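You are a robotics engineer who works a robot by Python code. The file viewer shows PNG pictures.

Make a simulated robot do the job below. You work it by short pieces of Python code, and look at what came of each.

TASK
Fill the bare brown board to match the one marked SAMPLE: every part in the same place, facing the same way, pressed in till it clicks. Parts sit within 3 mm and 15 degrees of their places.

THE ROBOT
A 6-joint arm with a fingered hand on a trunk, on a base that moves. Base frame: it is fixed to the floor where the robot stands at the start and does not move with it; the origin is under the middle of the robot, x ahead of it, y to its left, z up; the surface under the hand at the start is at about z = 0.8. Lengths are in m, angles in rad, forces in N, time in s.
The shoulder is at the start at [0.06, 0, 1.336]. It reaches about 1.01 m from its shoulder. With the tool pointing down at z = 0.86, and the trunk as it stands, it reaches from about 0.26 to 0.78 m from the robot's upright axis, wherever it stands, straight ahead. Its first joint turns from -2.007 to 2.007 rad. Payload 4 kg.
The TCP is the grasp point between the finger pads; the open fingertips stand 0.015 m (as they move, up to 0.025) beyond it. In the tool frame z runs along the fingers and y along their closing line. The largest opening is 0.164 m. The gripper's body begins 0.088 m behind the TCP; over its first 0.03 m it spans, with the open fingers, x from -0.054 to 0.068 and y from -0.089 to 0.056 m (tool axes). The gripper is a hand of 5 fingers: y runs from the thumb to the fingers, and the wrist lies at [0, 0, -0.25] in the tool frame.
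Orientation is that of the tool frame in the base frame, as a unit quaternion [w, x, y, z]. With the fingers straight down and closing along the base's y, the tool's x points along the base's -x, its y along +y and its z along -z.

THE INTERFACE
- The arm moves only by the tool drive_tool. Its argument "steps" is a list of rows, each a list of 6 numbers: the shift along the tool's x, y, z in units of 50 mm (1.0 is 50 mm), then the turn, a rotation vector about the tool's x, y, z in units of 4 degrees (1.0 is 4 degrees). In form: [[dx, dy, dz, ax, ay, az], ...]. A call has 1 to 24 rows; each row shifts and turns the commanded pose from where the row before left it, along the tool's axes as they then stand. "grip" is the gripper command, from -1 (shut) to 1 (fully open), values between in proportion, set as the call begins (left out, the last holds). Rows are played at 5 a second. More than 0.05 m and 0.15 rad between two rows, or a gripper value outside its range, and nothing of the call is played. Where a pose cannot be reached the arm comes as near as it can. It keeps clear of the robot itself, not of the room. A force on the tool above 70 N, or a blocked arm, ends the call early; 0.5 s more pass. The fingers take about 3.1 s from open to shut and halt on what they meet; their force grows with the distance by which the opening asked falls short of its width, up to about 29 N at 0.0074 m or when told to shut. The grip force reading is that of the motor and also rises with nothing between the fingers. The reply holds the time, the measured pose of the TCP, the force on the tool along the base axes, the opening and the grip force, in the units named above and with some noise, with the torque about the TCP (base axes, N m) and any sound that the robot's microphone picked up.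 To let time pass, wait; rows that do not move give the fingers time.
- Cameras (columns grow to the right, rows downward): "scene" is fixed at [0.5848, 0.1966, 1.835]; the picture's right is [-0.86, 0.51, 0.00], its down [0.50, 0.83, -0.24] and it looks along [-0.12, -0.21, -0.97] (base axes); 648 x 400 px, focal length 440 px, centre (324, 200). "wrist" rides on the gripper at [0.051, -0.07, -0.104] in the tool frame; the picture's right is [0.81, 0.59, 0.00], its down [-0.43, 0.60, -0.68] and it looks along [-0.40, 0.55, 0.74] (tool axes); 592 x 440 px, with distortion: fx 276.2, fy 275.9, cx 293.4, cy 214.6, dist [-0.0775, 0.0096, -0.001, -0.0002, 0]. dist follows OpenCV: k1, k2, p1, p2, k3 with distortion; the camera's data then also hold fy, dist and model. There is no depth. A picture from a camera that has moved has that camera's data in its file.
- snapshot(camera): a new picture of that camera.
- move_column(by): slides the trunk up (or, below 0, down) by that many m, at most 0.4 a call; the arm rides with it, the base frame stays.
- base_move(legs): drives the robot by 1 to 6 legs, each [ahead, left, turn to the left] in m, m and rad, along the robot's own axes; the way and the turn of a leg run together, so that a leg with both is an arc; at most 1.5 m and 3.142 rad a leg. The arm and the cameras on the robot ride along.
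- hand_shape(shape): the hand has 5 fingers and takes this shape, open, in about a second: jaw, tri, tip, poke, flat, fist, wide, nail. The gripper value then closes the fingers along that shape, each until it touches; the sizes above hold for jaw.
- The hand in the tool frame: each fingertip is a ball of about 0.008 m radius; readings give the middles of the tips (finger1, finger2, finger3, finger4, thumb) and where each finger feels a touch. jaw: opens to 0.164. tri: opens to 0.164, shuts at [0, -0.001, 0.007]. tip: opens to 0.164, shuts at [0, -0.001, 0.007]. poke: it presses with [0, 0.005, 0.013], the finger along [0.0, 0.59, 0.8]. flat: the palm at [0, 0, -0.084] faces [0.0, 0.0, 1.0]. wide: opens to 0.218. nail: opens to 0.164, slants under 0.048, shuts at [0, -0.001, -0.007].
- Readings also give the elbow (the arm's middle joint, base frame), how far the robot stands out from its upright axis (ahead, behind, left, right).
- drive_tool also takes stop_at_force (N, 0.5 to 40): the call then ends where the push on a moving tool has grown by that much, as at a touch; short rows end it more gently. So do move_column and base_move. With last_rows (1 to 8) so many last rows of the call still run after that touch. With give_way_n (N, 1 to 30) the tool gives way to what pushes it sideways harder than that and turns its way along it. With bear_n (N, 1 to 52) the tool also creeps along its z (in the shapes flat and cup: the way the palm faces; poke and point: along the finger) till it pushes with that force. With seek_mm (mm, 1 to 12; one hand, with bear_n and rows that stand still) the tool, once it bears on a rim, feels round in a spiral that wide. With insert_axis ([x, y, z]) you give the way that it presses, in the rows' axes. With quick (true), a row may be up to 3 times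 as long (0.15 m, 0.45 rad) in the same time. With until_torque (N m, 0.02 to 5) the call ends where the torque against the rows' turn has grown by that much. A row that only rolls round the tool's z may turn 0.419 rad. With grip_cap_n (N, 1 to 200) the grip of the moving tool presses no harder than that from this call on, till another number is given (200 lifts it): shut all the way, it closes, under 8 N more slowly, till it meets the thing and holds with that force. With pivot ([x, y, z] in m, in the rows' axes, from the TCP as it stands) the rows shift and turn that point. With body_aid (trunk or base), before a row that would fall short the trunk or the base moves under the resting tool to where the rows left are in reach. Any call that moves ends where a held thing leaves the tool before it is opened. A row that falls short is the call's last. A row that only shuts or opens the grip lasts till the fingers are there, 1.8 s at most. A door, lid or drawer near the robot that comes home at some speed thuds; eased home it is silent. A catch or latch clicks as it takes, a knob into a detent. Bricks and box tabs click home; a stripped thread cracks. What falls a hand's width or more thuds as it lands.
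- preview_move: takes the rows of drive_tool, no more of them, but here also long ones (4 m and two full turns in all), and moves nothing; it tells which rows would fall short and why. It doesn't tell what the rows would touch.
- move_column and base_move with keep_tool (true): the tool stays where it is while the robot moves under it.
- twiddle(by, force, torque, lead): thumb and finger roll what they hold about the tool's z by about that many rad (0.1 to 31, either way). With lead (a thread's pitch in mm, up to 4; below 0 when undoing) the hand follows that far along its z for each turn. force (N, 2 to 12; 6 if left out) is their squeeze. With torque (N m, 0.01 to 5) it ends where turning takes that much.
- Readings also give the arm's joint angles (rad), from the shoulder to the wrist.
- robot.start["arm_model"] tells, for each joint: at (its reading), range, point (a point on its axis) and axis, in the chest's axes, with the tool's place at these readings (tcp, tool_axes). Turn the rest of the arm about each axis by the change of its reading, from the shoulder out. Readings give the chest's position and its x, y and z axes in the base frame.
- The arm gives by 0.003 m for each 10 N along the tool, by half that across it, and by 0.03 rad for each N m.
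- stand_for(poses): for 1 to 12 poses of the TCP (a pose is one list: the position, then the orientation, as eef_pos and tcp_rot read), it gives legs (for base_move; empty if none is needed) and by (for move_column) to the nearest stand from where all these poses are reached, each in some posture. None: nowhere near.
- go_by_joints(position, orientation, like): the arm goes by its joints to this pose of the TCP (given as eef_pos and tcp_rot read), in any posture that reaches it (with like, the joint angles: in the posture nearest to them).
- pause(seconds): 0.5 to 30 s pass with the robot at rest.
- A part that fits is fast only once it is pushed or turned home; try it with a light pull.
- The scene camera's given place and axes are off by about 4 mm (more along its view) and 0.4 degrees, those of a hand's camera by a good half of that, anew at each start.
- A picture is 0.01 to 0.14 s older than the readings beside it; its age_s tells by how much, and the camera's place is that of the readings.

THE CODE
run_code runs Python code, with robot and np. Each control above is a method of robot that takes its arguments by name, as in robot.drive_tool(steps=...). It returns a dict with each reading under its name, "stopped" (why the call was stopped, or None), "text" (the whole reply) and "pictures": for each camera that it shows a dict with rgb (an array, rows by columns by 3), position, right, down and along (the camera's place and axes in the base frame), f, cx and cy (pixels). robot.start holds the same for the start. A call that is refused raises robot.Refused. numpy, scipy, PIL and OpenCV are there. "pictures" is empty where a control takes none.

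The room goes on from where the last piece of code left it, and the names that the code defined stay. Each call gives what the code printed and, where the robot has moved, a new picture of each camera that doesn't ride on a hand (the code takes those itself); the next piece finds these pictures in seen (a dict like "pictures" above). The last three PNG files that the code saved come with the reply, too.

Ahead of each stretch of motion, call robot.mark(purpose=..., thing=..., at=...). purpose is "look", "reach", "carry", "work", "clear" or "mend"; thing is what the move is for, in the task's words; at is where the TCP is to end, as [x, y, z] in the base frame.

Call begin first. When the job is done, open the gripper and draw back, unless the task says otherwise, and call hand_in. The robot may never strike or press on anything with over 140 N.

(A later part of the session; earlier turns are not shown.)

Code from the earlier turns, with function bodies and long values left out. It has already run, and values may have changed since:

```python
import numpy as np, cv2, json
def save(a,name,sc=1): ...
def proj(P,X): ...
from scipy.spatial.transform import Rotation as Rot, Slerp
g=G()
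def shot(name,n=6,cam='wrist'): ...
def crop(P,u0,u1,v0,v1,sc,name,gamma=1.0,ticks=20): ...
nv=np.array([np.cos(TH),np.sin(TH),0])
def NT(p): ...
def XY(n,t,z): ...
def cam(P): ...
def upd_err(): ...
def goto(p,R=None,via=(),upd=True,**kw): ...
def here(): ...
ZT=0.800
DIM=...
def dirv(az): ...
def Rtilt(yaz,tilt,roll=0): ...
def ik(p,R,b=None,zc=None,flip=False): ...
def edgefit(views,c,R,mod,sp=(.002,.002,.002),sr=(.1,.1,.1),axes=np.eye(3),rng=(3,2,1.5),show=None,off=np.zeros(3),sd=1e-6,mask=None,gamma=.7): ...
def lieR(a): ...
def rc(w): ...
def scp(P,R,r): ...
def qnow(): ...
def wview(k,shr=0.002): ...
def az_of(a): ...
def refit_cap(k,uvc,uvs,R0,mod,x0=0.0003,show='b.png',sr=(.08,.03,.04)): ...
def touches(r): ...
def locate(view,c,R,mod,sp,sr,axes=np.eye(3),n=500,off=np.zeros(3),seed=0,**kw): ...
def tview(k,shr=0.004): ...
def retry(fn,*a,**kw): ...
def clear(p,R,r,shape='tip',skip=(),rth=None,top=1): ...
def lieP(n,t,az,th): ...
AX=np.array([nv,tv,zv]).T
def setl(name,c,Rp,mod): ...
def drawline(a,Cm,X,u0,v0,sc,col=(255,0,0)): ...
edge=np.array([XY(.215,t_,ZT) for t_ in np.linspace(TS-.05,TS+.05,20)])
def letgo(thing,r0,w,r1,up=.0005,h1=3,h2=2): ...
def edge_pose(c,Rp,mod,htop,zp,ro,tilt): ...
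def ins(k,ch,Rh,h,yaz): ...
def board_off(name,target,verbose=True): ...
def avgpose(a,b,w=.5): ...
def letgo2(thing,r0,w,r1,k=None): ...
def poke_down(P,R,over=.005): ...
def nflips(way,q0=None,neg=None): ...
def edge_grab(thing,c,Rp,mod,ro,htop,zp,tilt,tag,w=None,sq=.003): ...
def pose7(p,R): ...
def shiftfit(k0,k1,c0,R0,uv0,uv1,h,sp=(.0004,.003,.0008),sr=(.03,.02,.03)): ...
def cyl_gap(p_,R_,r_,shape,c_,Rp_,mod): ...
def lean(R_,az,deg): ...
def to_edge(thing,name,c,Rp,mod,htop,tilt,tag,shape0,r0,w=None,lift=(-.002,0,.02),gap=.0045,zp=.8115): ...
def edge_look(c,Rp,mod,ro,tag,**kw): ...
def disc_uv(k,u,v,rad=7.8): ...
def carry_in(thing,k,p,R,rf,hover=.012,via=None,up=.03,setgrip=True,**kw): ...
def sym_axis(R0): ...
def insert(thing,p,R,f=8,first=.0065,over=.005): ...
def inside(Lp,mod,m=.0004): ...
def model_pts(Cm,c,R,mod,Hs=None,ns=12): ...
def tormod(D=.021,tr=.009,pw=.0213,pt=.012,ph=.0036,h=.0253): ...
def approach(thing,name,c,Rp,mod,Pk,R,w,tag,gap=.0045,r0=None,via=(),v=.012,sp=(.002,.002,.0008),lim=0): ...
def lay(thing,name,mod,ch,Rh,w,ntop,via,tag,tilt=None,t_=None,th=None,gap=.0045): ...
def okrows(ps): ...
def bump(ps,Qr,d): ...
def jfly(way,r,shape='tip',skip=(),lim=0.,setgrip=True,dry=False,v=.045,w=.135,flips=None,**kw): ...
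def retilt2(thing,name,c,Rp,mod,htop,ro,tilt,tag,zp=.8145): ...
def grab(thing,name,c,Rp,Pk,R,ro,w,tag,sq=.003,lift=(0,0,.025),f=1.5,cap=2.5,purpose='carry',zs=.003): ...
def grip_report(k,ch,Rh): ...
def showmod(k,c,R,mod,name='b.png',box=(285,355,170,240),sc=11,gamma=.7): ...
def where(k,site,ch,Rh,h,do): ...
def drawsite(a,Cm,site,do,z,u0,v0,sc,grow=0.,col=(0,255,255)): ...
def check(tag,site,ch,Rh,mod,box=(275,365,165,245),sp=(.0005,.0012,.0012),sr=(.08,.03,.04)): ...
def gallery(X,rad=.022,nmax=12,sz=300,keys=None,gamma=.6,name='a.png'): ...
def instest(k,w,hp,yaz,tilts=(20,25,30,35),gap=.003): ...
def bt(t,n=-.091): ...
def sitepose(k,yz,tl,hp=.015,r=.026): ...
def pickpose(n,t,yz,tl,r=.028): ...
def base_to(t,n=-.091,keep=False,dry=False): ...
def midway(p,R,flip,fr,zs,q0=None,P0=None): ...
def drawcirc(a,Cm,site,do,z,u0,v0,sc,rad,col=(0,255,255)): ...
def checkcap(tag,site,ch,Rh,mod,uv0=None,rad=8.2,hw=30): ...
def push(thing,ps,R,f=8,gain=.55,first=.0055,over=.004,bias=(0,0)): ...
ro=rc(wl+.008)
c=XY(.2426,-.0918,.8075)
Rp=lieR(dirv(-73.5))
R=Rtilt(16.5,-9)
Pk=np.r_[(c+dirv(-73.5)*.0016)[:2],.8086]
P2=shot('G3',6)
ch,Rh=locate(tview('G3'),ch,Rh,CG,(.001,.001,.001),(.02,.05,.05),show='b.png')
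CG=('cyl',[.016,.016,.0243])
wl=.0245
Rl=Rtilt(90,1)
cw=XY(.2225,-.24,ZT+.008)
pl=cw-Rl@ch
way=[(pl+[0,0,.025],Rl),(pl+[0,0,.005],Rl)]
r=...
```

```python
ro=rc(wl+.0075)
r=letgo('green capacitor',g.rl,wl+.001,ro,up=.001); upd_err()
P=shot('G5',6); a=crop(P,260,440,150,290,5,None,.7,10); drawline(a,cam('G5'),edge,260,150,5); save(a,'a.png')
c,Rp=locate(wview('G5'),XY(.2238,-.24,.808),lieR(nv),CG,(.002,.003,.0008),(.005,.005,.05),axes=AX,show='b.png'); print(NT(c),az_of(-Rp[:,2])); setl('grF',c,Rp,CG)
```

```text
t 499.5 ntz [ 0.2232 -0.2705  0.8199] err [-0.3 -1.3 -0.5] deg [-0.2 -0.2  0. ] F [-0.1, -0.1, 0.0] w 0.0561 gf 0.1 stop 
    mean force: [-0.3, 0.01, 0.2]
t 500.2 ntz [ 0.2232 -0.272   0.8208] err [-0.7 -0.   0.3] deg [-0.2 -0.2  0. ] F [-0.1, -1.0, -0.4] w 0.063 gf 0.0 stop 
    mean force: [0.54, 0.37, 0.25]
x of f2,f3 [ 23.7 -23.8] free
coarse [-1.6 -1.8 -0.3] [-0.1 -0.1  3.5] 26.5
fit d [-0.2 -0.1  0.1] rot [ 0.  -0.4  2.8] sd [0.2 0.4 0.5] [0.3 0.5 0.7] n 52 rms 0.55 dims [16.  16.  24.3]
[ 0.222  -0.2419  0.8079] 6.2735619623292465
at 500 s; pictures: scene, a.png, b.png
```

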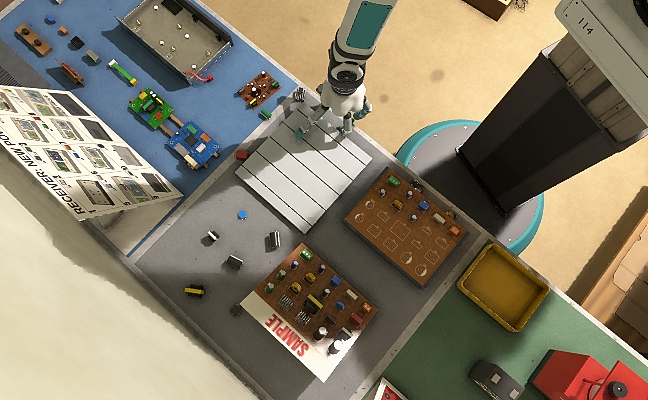

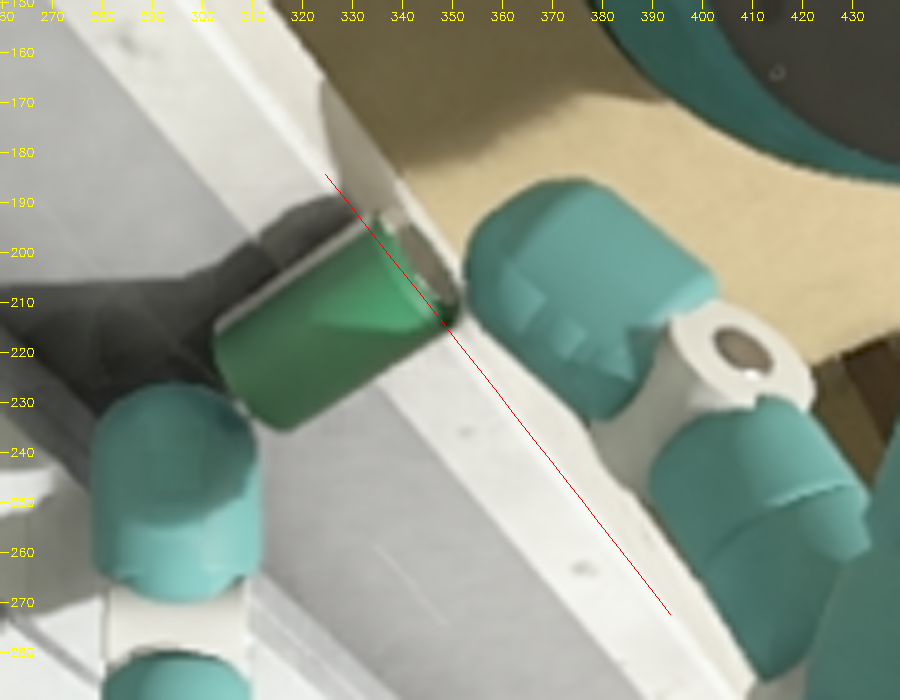

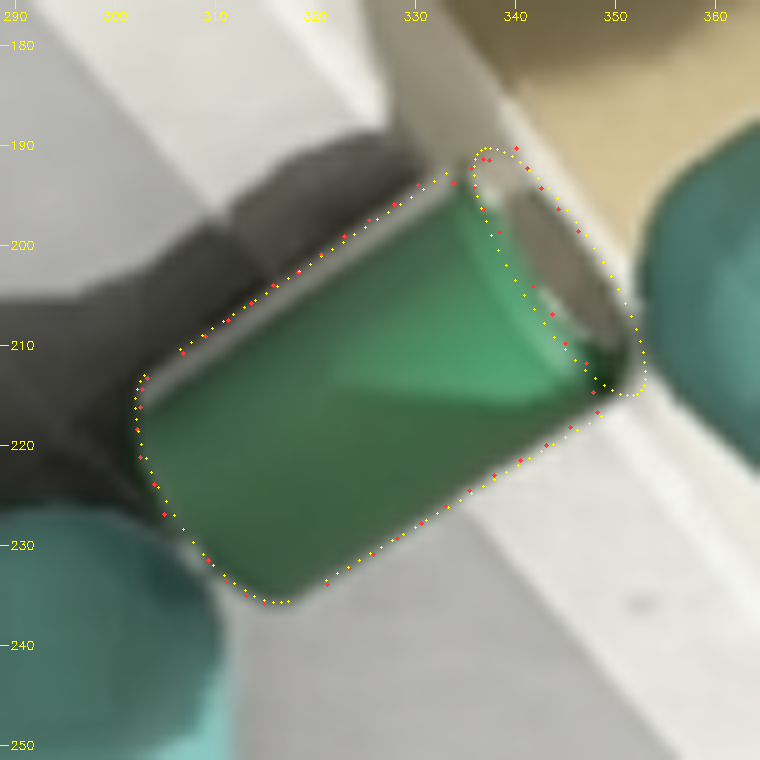

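```python
def swing_edge(thing,name,c,Rp,mod,htop,tilt,tag,r0,w,zp=.8135,up=.022,gap=.004):
    ro=rc(w+2*gap); Pk,R,p=edge_pose(c,Rp,mod,htop,zp,ro,tilt); az=az_of(R[:,1]); y0=az_of(g.R[:,1]); t0=np.degrees(np.arcsin(-g.R[2,1]))
    robot.mark(purpose='reach',thing=thing,at=list(p)); dy=(y0-az+180)%360-180
    R1=Rtilt(az+dy*.5,t0*.5-10); R2=Rtilt(az+dy*.1,tilt+14)
    way=[(here()+[0,0,up],g.R),(scp(Pk+XY(-.006,0,up+.014),R1,r0),R1),(scp(Pk+XY(-.006,0,up+.004),R2,r0),R2)]
    r=jfly(way,r0,flips=[False]*3,setgrip=False,w=.145)
    if r['stopped']: return
    way=[(scp(Pk+XY(-.003,0,.012),R,ro),R),(p,R)]; g.r0=r0
    try: r=jfly(way,ro,flips=[False]*2,v=.008,w=.08,skip=('l'+name,))
    finally: g.r0=None
    print(r['joint angles']); return edge_look(c,Rp,mod,ro,tag)+(ro,)
w=.016
c,Rp,ro=swing_edge('green capacitor','grF',c,Rp,CG,.0065,-58,'G6',ro,w,zp=.8145)
```

```text
Traceback (most recent call last):
  File "code256", line 13, in <module>
    c,Rp,ro=swing_edge('green capacitor','grF',c,Rp,CG,.0065,-58,'G6',ro,w,zp=.8145)
            ~~~~~~~~~~^^^^^^^^^^^^^^^^^^^^^^^^^^^^^^^^^^^^^^^^^^^^^^^^^^^^^^^^^^^^^^
  File "code256", line 6, in swing_edge
    r=jfly(way,r0,flips=[False]*3,setgrip=False,w=.145)
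  File "code188", line 2, in jfly
    ps=jpath(way,v,w,flips); Qr=g.Qr.copy(); safe(ps,r,shape,skip,lim)
  File "code78", line 16, in jpath
    if q is None or marg(q)<0.0: raise RuntimeError('joint limit at way point %d: %s'%(i,q))
                                 ^^^^^^^^^^^^^^^^^^^^^^^^^^^^^^^^^^^^^^^^^^^^^^^^^^^^^^^^^^^
RuntimeError: joint limit at way point 3: [ 1.1393  1.5034  0.      1.5848  1.3819  0.7766 -3.0661]
at 500 s; pictures: none, as the robot has not moved
```

```python
def swing_edge(thing,name,c,Rp,mod,htop,tilt,tag,r0,w,zp=.8135,up=.022,gap=.004,dry=False):
    ro=rc(w+2*gap); Pk,R,p=edge_pose(c,Rp,mod,htop,zp,ro,tilt); az=az_of(R[:,1]); y0=az_of(g.R[:,1]); t0=np.degrees(np.arcsin(-g.R[2,1]))
    robot.mark(purpose='reach',thing=thing,at=list(p)); dy=(y0-az+180)%360-180
    R1=Rtilt(az+dy*.5,t0*.5-10); R2=Rtilt(az+dy*.1,tilt+14)
    way=[(here()+[0,0,up],g.R),(scp(Pk+XY(-.006,0,up+.014),R1,r0),R1),(scp(Pk+XY(-.006,0,up+.004),R2,r0),R2)]
    fl=nflips(way); print([ik(a,b,flip=f).round(2)[4:].tolist() for (a,b),f in zip(way,fl)])
    r=jfly(way,r0,flips=fl,setgrip=False,w=.145,dry=dry)
    if dry or r['stopped']: return
    way=[(scp(Pk+XY(-.003,0,.012),R,ro),R),(p,R)]; g.r0=r0
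    try: r=jfly(way,ro,flips=nflips(way),v=.008,w=.08,skip=('l'+name,))
    finally: g.r0=None
    print(r['joint angles']); return edge_look(c,Rp,mod,ro,tag)+(ro,)
swing_edge('green capacitor','grF',c,Rp,CG,.0065,-58,'G6',ro,w,zp=.8145,dry=True)
```

```text
[[-0.05, 0.18, -2.5], [0.56, 0.29, -2.51], [-1.76, -0.78, 0.08]]
clearance 10.1 ('lgrF', 'f2') 0 / 17
every row is in reach
fingertips at the last pose, as now bent (base frame): [[0.162, -0.105, 0.804], [0.261, -0.147, 0.839], [0.287, -0.187, 0.84], [0.282, -0.296, 0.804], [0.229, -0.196, 0.788]] 17
at 500 s; pictures: scene
```

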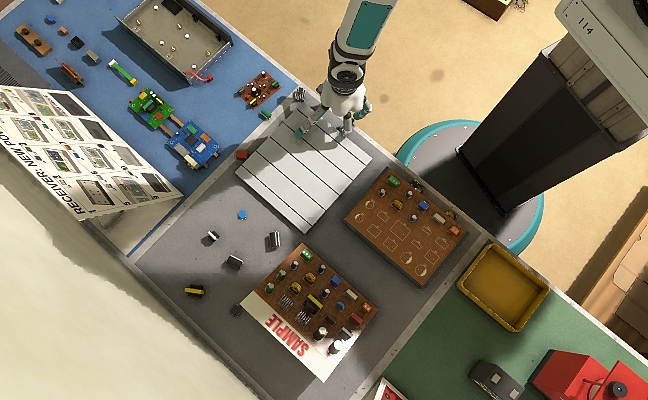

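```python
def swing_edge(thing,name,c,Rp,mod,htop,tilt,tag,r0,w,zp=.8135,up=.022,gap=.004,dry=False,zm=.016):
    ro=rc(w+2*gap); Pk,R,p=edge_pose(c,Rp,mod,htop,zp,ro,tilt); az=az_of(R[:,1])
    robot.mark(purpose='reach',thing=thing,at=list(p)); R2=Rtilt(az,tilt+10); p2=scp(Pk+XY(-.006,0,up+.004),R2,r0); p0=here()+[0,0,up]
    f2=nflips([(p2,R2)],neg=True)[0]; pp=np.array([0,.02,.007]); P0=p0+g.R@pp
    wm,fm=midway(p2,R2,f2,(.45,),(P0[2]+zm,),P0=P0)
    way=[(p0,g.R)]+wm+[(p2,R2)]; fl=nflips(way[:1])+fm+[f2]
    r=jfly(way,r0,flips=fl,setgrip=False,w=.145,dry=dry)
    if dry or r['stopped']: return
    way=[(scp(Pk+XY(-.003,0,.012),R,ro),R),(p,R)]; g.r0=r0
    try: r=jfly(way,ro,flips=nflips(way),v=.008,w=.08,skip=('l'+name,))
    finally: g.r0=None
    print(r['joint angles']); return edge_look(c,Rp,mod,ro,tag)+(ro,)
c,Rp,ro=swing_edge('green capacitor','grF',c,Rp,CG,.0065,-58,'G6',ro,w,zp=.8145)
```

```text
[ 0.81  1.23  0.    1.89 -0.74 -0.28 -1.38]
clearance 9.6 ('lgrF', 'f2') 0 / 15
t 503.7 ntz [ 0.1823 -0.2457  0.8181] err [-0.8 -0.5 -2.5] deg [ 0.  -0.1  0. ] F [-0.7, -0.3, -1.1] w 0.0625 gf 0.1 stop 
clearance 4.5 ('table', 'f2') 5 / 6
t 505.4 ntz [ 0.1958 -0.2447  0.797 ] err [-0.2  0.   2.1] deg [ 0.1 -0.1 -0.3] F [0.5, -0.4, -0.6] w 0.0503 gf 0.1 stop 
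[1.211, 1.7, 0.0, 1.44, -1.627, -1.014, 0.002]
coarse [ 0.5  0.6 -1.6] [0.  0.1 0.2] 26.7
fit d [-0.8  0.7  0.3] rot [-0.   0.1  0.3] sd [0.9 0.2 0.1] [0.3 0.3 0.6] n 56 rms 0.54 dims [16.  16.  24.3]
[ 0.2217 -0.2406  0.8066] 6.717464273398832 [ 0.2162 -0.2424  0.8166] [[0.0196, 0.0274, 0.0071], [-0.0202, 0.027, 0.0065]]
at 505 s; pictures: scene, b.png, a.png
```

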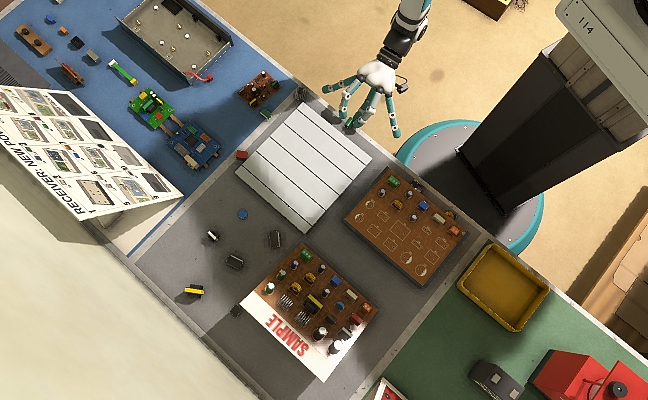

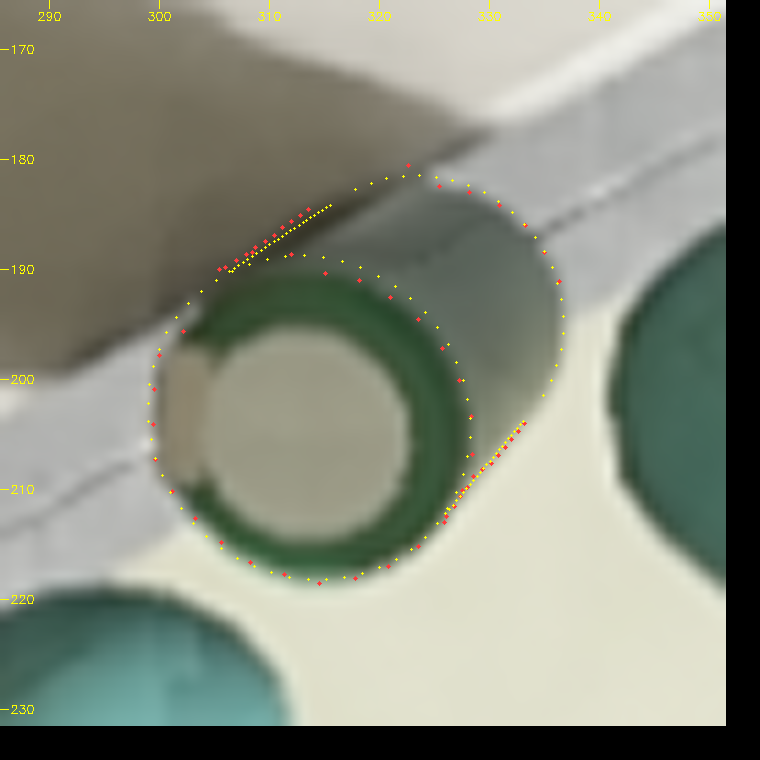

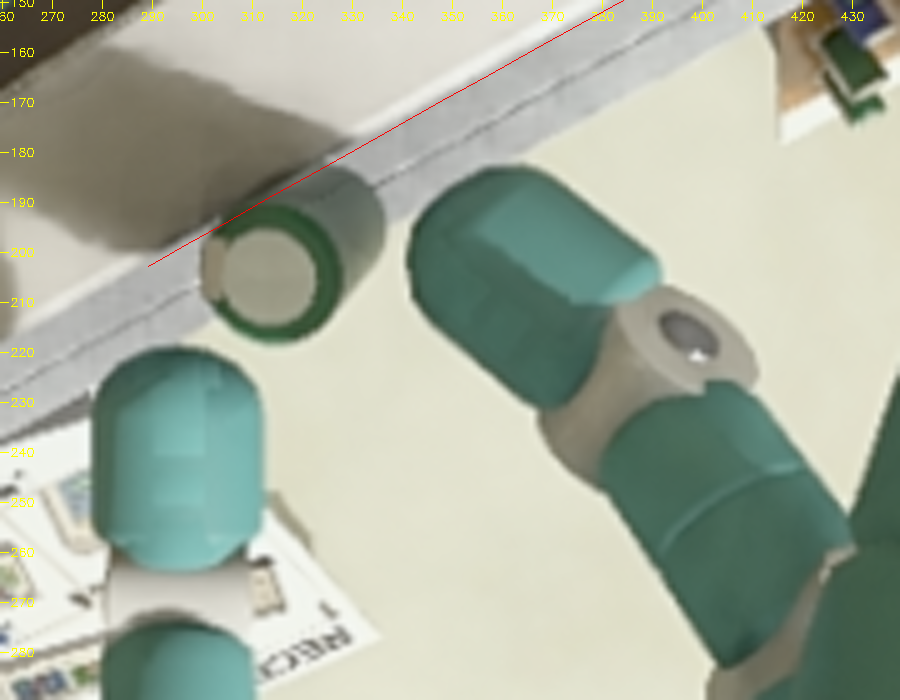

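```python
w=.0156; CG=('cyl',[.0156,.0156,.0243]); c=XY(.2218,-.2406,.8068); Rp=lieR(dirv(6.6))
Pk,R,p=edge_pose(c,Rp,CG,.007,.8092,ro,-58)
ch,Rh=grab('green capacitor','grF',c,Rp,Pk,R,ro,w,'G7',sq=.005,lift=(-.002,0,.022),cap=12)
g.rf=g.rl; P=g.pics['G7b']; save(crop(P,280,340,175,235,12,None,.7,5),'b.png')
```

```text
t 506.2 ntz [ 0.196  -0.2437  0.7924] err [-0.3 -0.2 -0.2] deg [ 0.2  0.  -0.1] F [-1.0, 0.5, -0.4] w 0.0503 gf 0.1 stop 
t 507.3 ntz [ 0.1989 -0.2448  0.7972] err [ 0.5 -1.5  0.5] deg [ 0.2  0.  -0.1] F [0.6, -0.2, -0.8] w 0.0398 gf 0.1 stop 
t 509.0 ntz [ 0.1994 -0.2428  0.7925] err [-0.1  2.1 -4.7] deg [ 0.2  0.  -0.1] F [-0.5, 0.8, 0.1] w 0.0416 gf 0.0 stop stopped in row 5: the force on the tool changed by as much a
pinch pt [ 0.2173 -0.2407  0.808 ] want [ 0.2167 -0.2412  0.8092]
t 510.2 ntz [ 0.2021 -0.2425  0.7982] err [0.1 0.  1.1] deg [ 0.1 -0.2 -0.1] F [2.3, 0.3, 5.4] w 0.0315 gf 11.7 stop 
    mean force: [1.2, 0.5, 2.41]
    touch: [-, [0.0091, 0.0153, 0.006], [-0.0094, 0.0155, 0.007], -, -]
t 511.6 ntz [ 0.2009 -0.2414  0.8175] err [ 0.5  1.3 -1.6] deg [ 0.1  0.  -0. ] F [0.1, 0.6, 0.8] w 0.0273 gf 0.0 stop 
    touch: [-, [0.0075, 0.0191, 0.0091], [-0.0079, 0.0191, 0.0089], -, -]
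[[0.0143, 0.02, 0.0087], [-0.0159, 0.0208, 0.0078]] [-0.0003, -0.021, 0.0057]
at 512 s; pictures: scene, a.png, b.png
```

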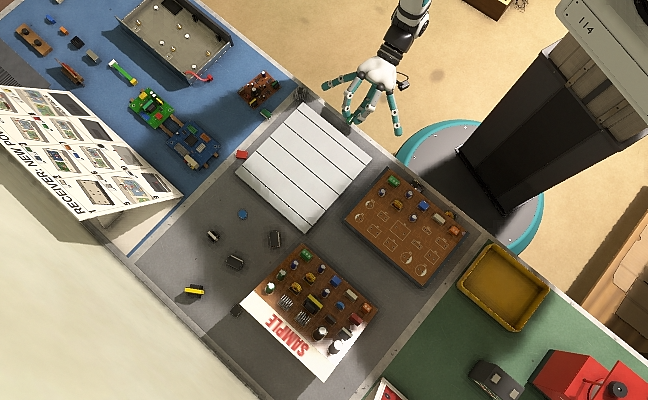

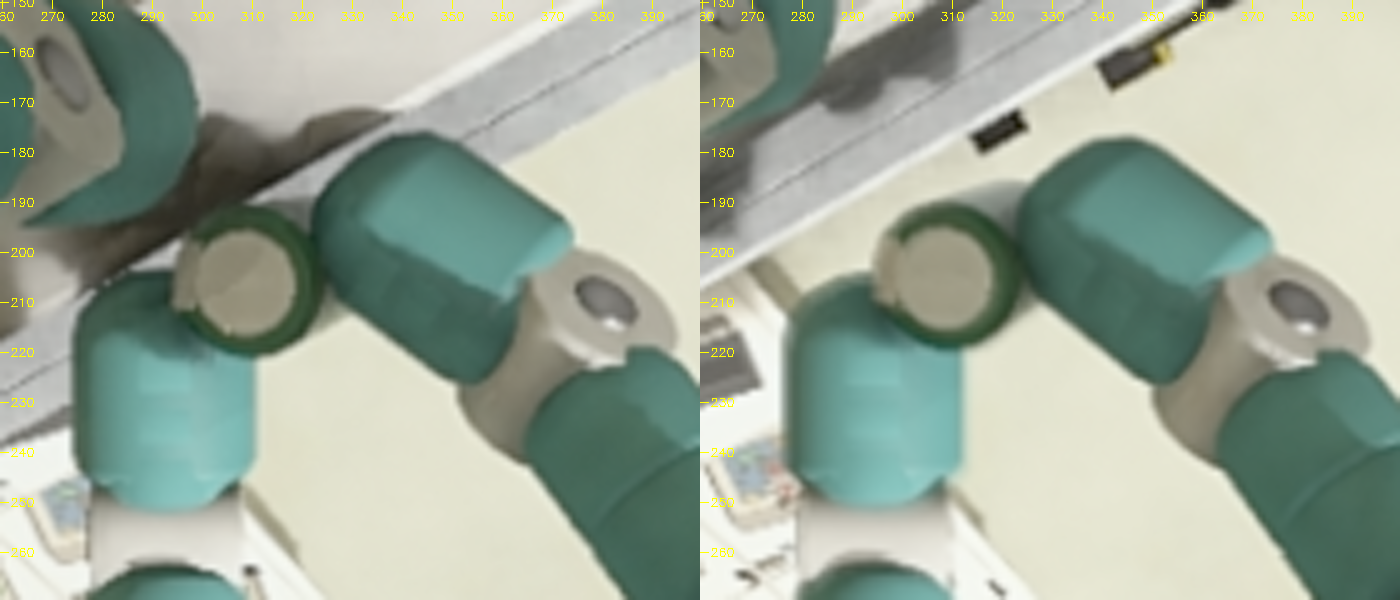

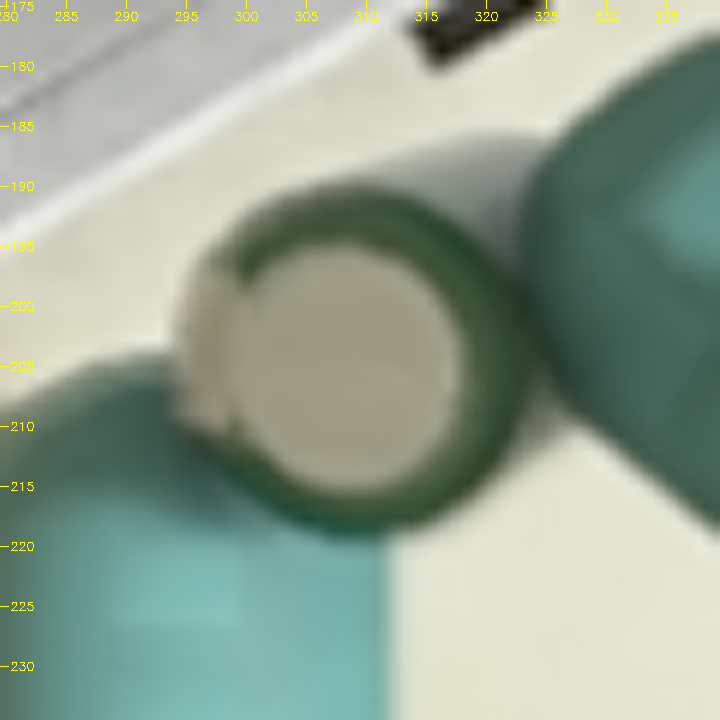

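```python
P=shot('G8',6); uvc,rad=disc_uv('G8',308.3,205.3,10); print(uvc,rad); save(crop(P,280,340,175,235,12,None,.7,5),'a.png')
Q=Rot.from_euler('x',-7,degrees=True).as_matrix()
ch,Rh=refit_cap('G8',uvc,np.array([296.8,203.5]),Q@Rh,CG,sr=(.1,.04,.02)); grip_report('G8',ch,Rh)
p,R=ins('C5',ch,Rh,.0243,20); print('stripe',NT(R@Rh[:,0]).round(2),clear(p,R,g.rf,top=3),ik(p,R).round(2))
```

```text
[307.9656 205.0795] 9.891182582994405
fit d [-0.2 -0.   0.8] rot [ 1.9 -1.6  0.3] sd [0.3 0.5 0.6] [0.5 1.6 1.1] n 49 rms 0.28 dims [15.6 15.6 24.3]
roll -35.6 c [ 0.2 19.  12.8] axis [ 0.024 -0.599 -0.801] stripe [-0.822 -0.468  0.326]
balls in part frame (mm) [[-13.4, -5.3, 3.0], [10.7, 12.8, 2.6]]
ins yaz 35.8 tilt 36.8 roll 1.4 pinch h 17.6
stripe [ 0. -1. -0.] [(10.3, 'holder', 'f3'), (35.2, 'bL14', 'f1'), (38.7, 'bC13', 'f1')] [-0.12  1.44  0.    1.25 -0.51  1.01 -0.4 ]
at 512 s; pictures: a.png, b.png
```

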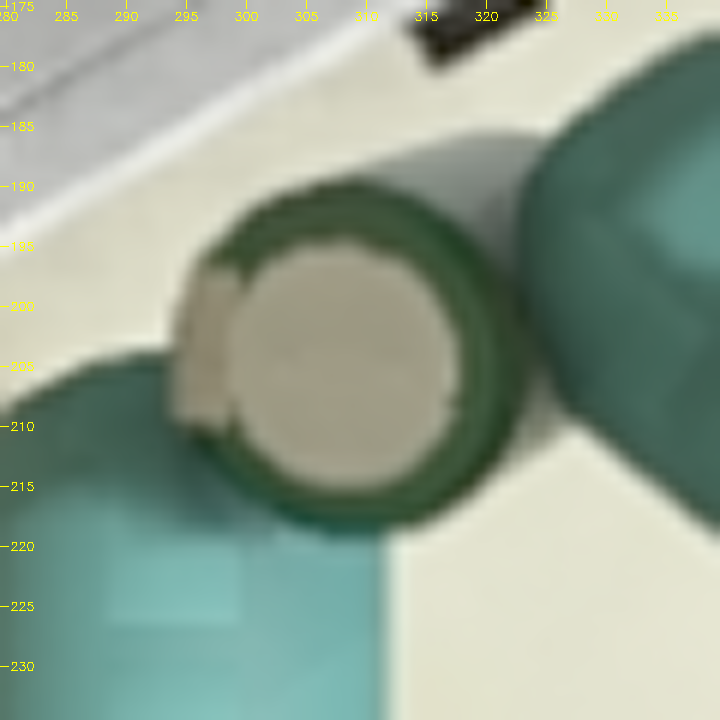

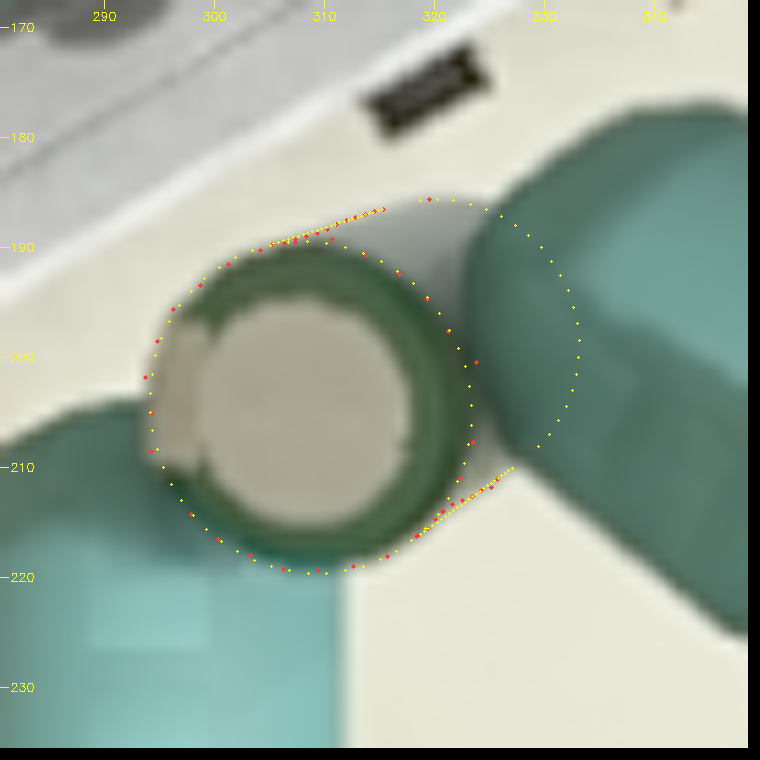

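```python
r=carry_in('green capacitor','C5',p+XY(.0015,.0015,0),R,g.rf,hover=.011,setgrip=False,via=[(here()+XY(0,0,.035),g.R),(XY(.28,-.16,.93),Rtilt(18,-5))])
P=shot('G9',6); do=board_off('G9','C5'); save(crop(P,240,400,140,270,6,None,.7,10),'a.png'); print(r['fingertips'][1:3],r['joint angles'])
```

```text
clearance 15.2 ('table', 'th') 0 / 19
t 517.5 ntz [ 0.3976 -0.0674  0.8909] err [ 0.9 -0.8  1.1] deg [-0.2  0.  -0.1] F [-0.4, -0.5, -0.2] w 0.0283 gf 0.0 stop 
    touch: [-, [0.0071, 0.016, 0.0065], [-0.0081, 0.0171, 0.0076], -, -]
board offset mm [1.37 1.33] [('Q4', -1, [1.2, 1.4]), ('C10', 1, [1.4, 1.3]), ('L9', -1, [1.5, 1.4]), ('Q4', 1, [1.3, 1.4]), ('L9', 1, [1.7, 1.1]), ('T8', -1, [1.2, 1.2])]
[[0.0133, 0.0179, 0.0063], [-0.0136, 0.0184, 0.0067]] [-0.126, 1.4, 0.0, 1.293, -0.508, 1.007, -0.396]
at 517 s; pictures: scene, a.png
```

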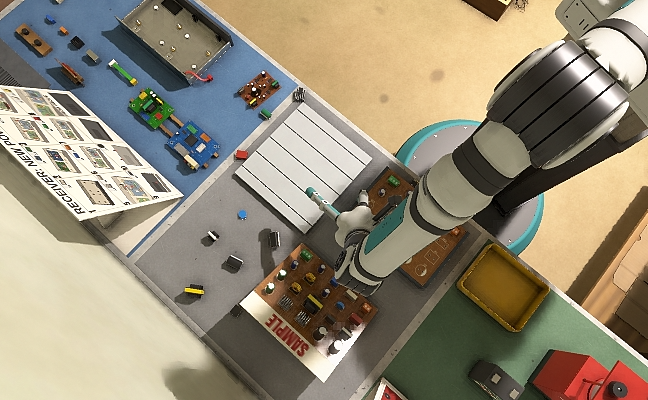

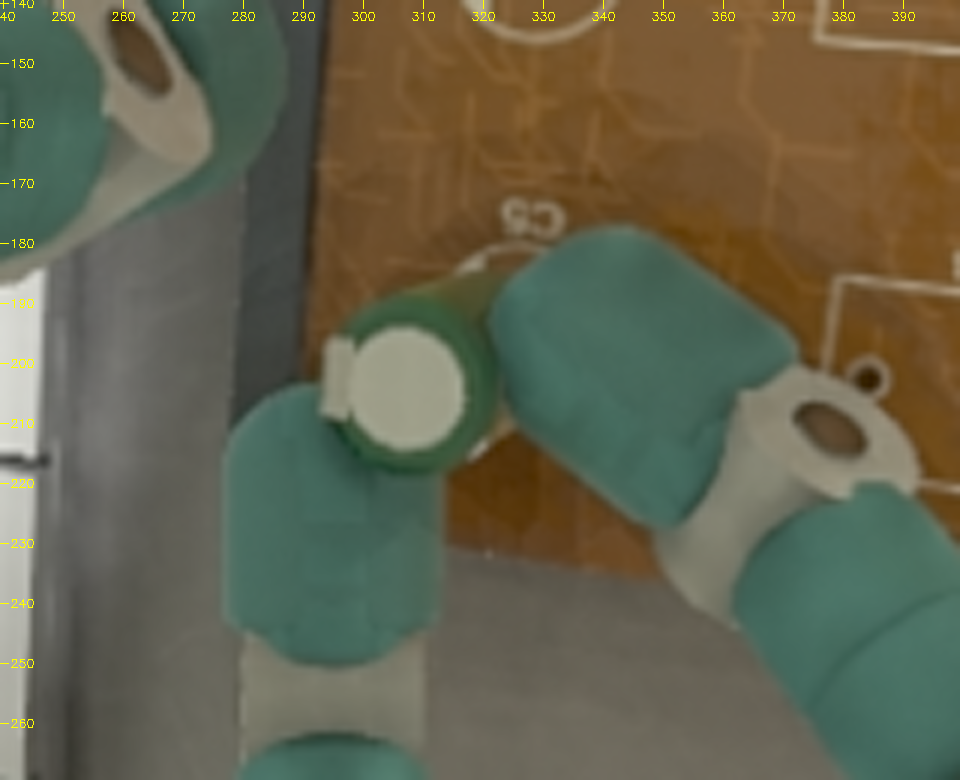

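```python
uvc,rad=disc_uv('G9',307.3,204.2,10); print(uvc,rad)
ch2,Rh2=refit_cap('G9',uvc,np.array([295.8,202.7]),Rh,CG,sr=(.08,.03,.01)); grip_report('G9',ch2,Rh2)
where('G9','C5',ch2,Rh2,.0243,do); where('G9','C5',ch,Rh,.0243,do)
a=crop(P,280,345,170,235,12,None,.6,5); drawcirc(a,cam('G9'),'C5',do,0,280,170,12,.0097); save(a,'a.png')
```

```text
[307.0847 204.417 ] 9.962707218757219
fit d [ 1.  -0.5 -0.6] rot [ 0.1  0.  -0. ] sd [0.5 0.5 0.8] [0.7 1.5 0.6] n 42 rms 0.46 dims [15.6 15.6 24.3]
roll -0.6 c [ 1.  17.4 11.5] axis [ 0.023 -0.597 -0.802] stripe [-0.815 -0.476  0.331]
balls in part frame (mm) [[-12.0, -4.2, 4.2], [9.9, 11.5, 2.9]]
base [-0.1 -0.4 14.1] pins [-0.1 -0.4 10.1] lean n,t [0.1 0. ] yaw -0.7
base [ 0.8 -0.8 12.1] pins [ 0.8 -0.8  8.1] lean n,t [ 0. -0.] yaw -0.1
at 517 s; pictures: b.png, a.png
```

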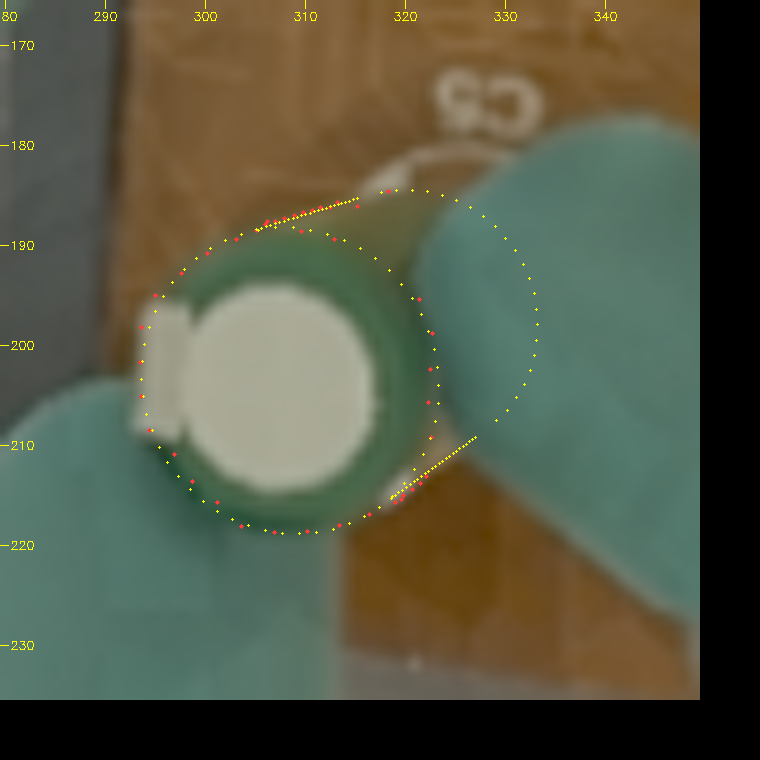

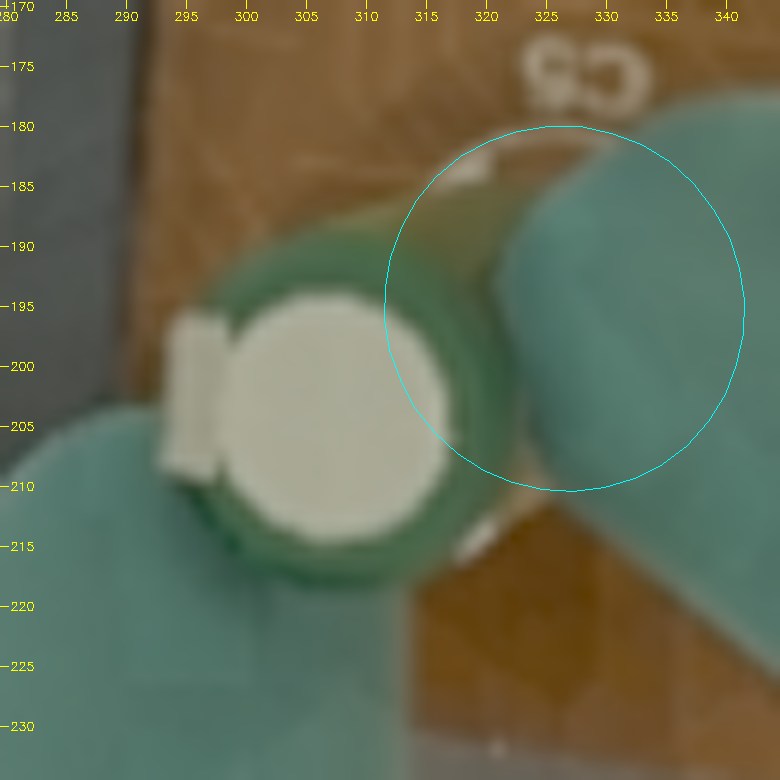

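```python
ch,Rh=avgpose((ch,Rh),(ch2,Rh2),.75)
p,R=ins('C5',ch,Rh,.0243,30); ps=p+do
r=push('green capacitor',ps,R,8,bias=(-.0003,-.0001),over=.005)
ch3,Rh3,do=checkcap('G10','C5',ch,Rh,CG,rad=10)
```

```text
ins yaz 36.2 tilt 36.7 roll 1.3 pinch h 16.1
t 521.0 ntz [ 0.3988 -0.0662  0.8765] err [  0.7   1.5 -14.4] deg [-0.   0.1  0.3] F [0.5, 2.1, 5.4] w 0.0278 gf 0.1 stop stopped in row 14: the force on the tool changed by as much 
    touch: [-, [0.0083, 0.0164, 0.0075], [-0.0071, 0.0167, 0.0079], -, -]
    heard: snap
vs seat (n,t,z mm) [ 1.3  0.7 -0.8] SNAP
fit d [ 1.2 -1.4 -0.8] rot [ 3.8 -0.1  0. ] sd [0.5 0.6 0.9] [0.9 1.6 1.1] n 40 rms 0.58 dims [15.6 15.6 24.3]
balls in part frame (mm) [[-10.9, -4.0, 3.2], [9.1, 11.3, 2.6]]
base [-1.8 -0.1  1.4] pins [-2.1 -0.2 -2.5] lean n,t [3.1 2.3] yaw 0.1
at 521 s; pictures: scene, b.png, a.png
```

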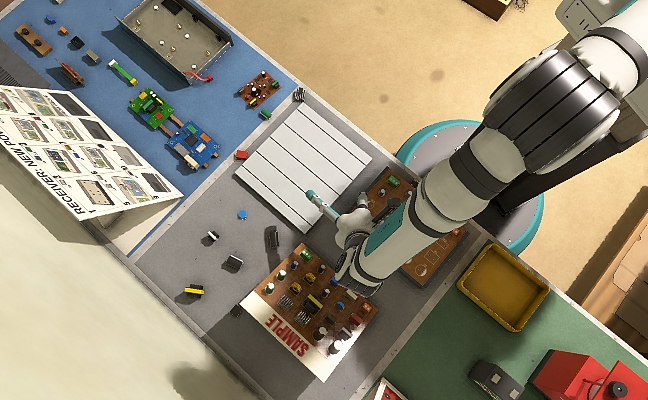

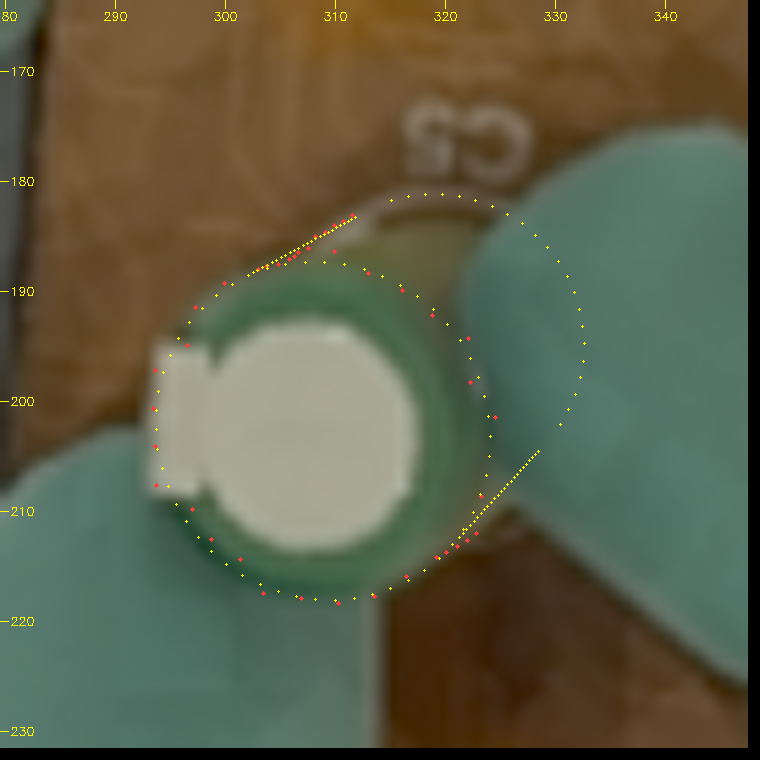

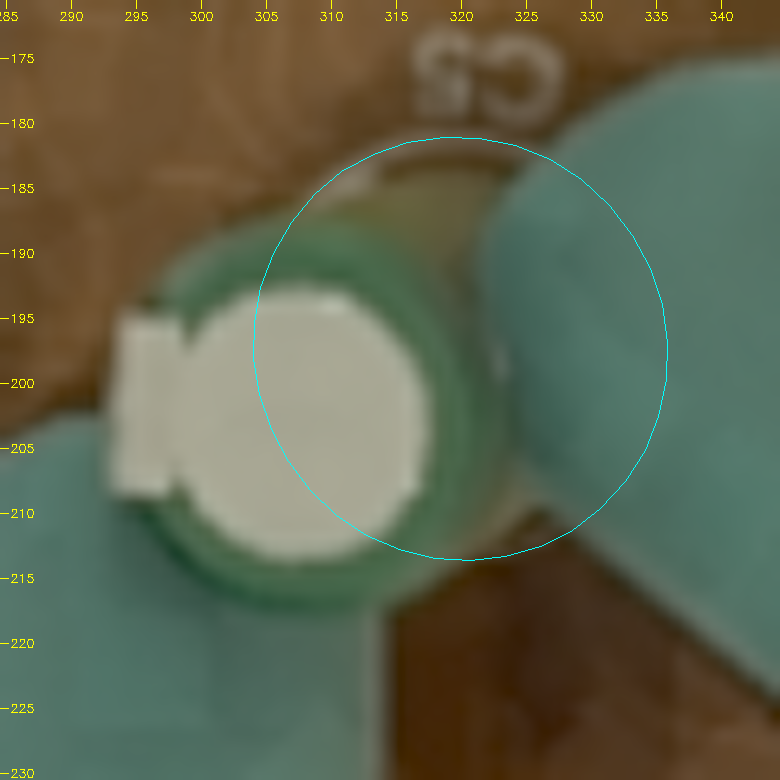

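```python
ro=rc(w+.008)
r=letgo2('green capacitor',g.rf,w,ro,'C5')
P2=shot('G11',4); save(crop(P2,250,400,150,270,6,None,.7,10),'a.png')
gallery(XY(.245,-.016,.808),rad=.032,name='b.png')
```

```text
t 522.0 ntz [ 0.3943 -0.0687  0.8789] err [-1.8 -1.5 -1.1] deg [-0.   0.3 -0.2] F [-0.2, 0.9, 4.1] w 0.0359 gf 0.0 stop 
    mean force: [-0.07, 1.63, 3.9]
    touch: [-, [0.0077, 0.0213, 0.0079], [-0.0065, 0.0214, 0.0082], -, -]
t 523.4 ntz [ 0.3927 -0.0716  0.8824] err [-0.9 -2.7 -0.1] deg [-0.3  0.2 -0.1] F [-0.6, 0.6, 1.2] w 0.0413 gf 0.0 stop 
    mean force: [-0.13, 0.58, 0.22]
t 524.0 ntz [ 0.3895 -0.0715  0.882 ] err [-3.4 -2.7 -1.3] deg [-0.3  0.2 -0.1] F [0.3, 0.0, -0.8] w 0.0509 gf 0.1 stop 
    mean force: [-0.19, -0.11, -0.49]
x [18.4 19.1] want 19.8 free no pop
at 524 s; pictures: scene, a.png, b.png
```

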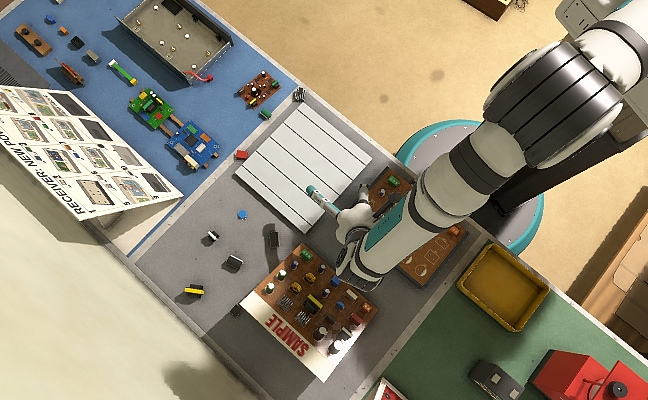

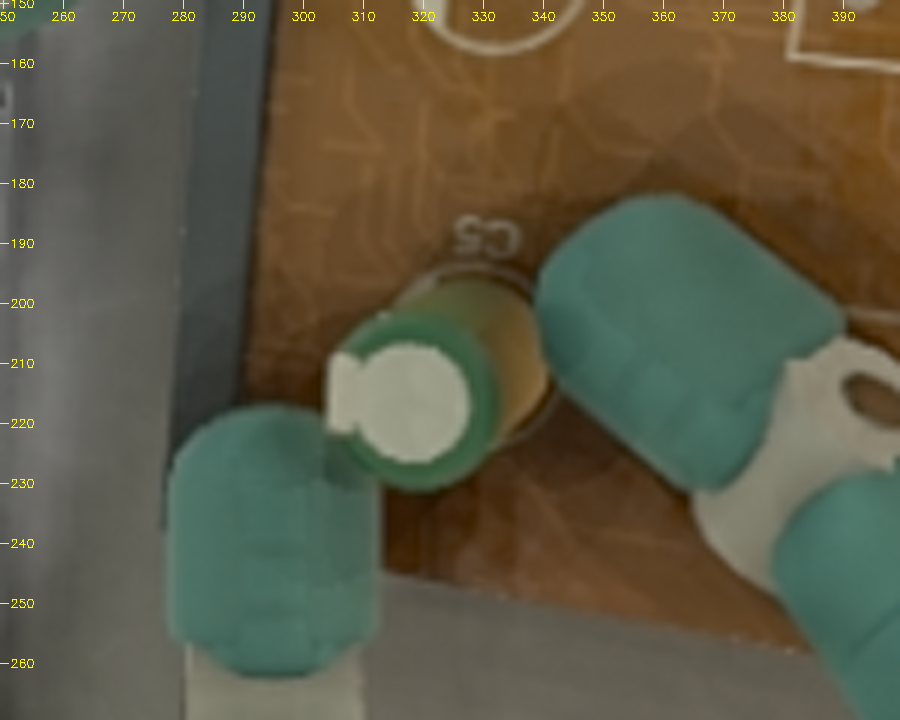

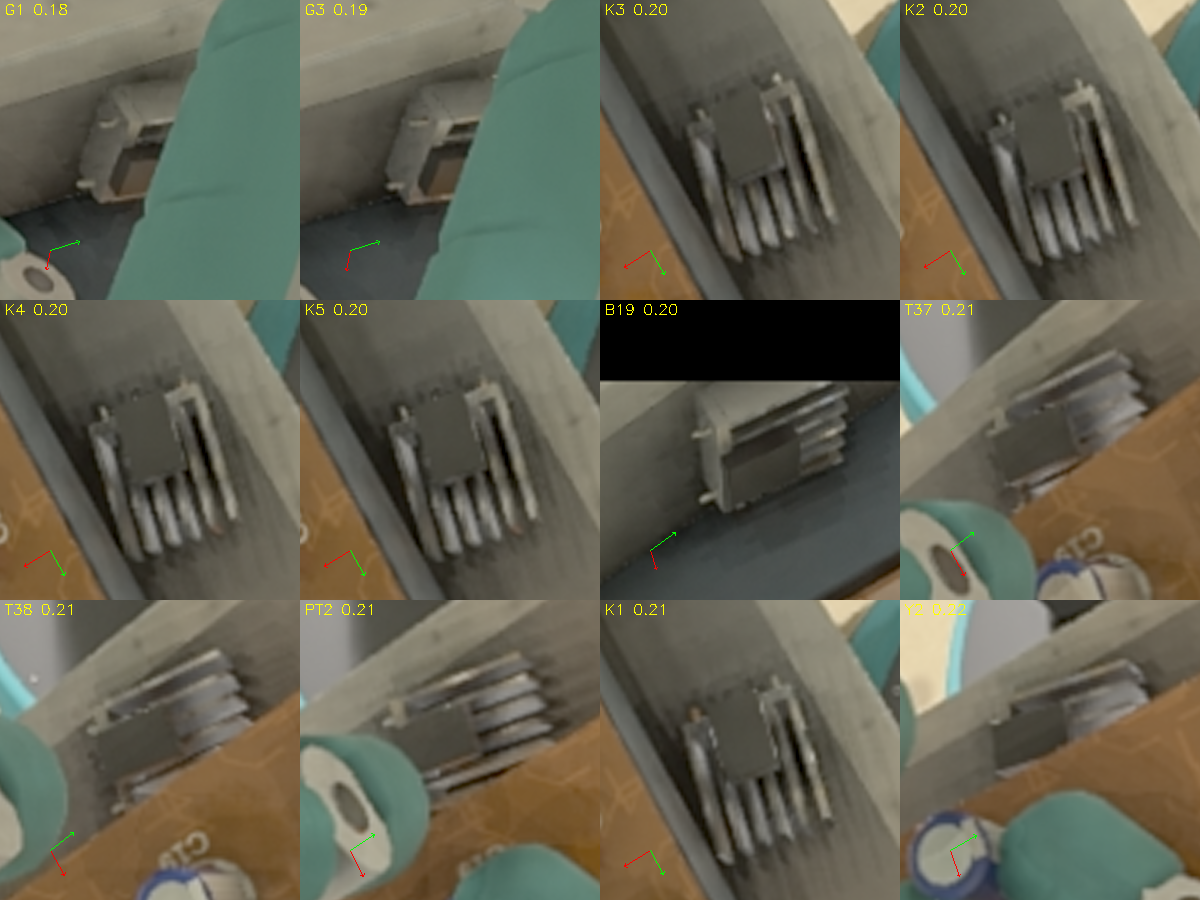

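```python
def overlay(keys,c,Rp,mod,rad=.03,sz=500,gamma=.55,name='a.png',extra=()):
    ims=[]
    for k in keys:
        Cm=cam(k); u,v=proj(Cm,c); z=(c-Cm['position'])@Cm['along']; hw=rad*Cm.get('f',276)/z
        M=np.array([[2*hw/sz,0,u-hw],[0,2*hw/sz,v-hw]]); im=cv2.warpAffine(g.pics[k]['avg'].astype(np.float32),M,(sz,sz),flags=cv2.INTER_CUBIC|cv2.WARP_INVERSE_MAP)
        im=(255*(np.clip(im,0,255)/255)**gamma).astype(np.uint8).copy()
        L=model_pts(Cm,c,Rp,mod,None,25)[0]
        for pt in (proj(Cm,c+L@Rp.T)-[u-hw,v-hw])*sz/(2*hw): cv2.circle(im,tuple(pt.astype(int).tolist()),1,(255,255,0),-1)
        for e in extra: cv2.circle(im,tuple(((proj(Cm,c+Rp@np.array(e))-[u-hw,v-hw])*sz/(2*hw)).astype(int).tolist()),3,(255,0,0),1)
        cv2.putText(im,k,(4,14),0,.5,(255,255,0),1); ims.append(im)
    while len(ims)%3 and len(ims)>3: ims.append(np.zeros_like(ims[0]))
    save(np.vstack([np.hstack(ims[i:i+3]) for i in range(0,len(ims),3)]),name)
HB=('box',[.024,.0155,.030])
c,Rp=lieP(.245,-.016,-103,.0155)
c,Rp=edgefit([wview(k) for k in('K3','B19','G1','T38')],c,Rp,HB,sp=(.003,.003,.001),sr=(.005,.005,.08),axes=AX,rng=(3,2,1.5),sd=.001)
print(NT(c),az_of(-Rp[:,2]))
overlay(['K3','B19','G1','T38','PT2','Y2'],c,Rp,HB,extra=[(.009,0,-.019),(-.009,0,-.019)])
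```

```text
fit d [ 0.3  0.6 -0.8] rot [-0.2 -0.3  1.9] sd [0.1 0.1 0.1] [0.3 0.4 0.5] n 125 rms 0.66 dims [22.2 17.9 28.7]
[ 0.2453 -0.0154  0.807 ] -101.13732020691583
at 524 s; pictures: a.png
```

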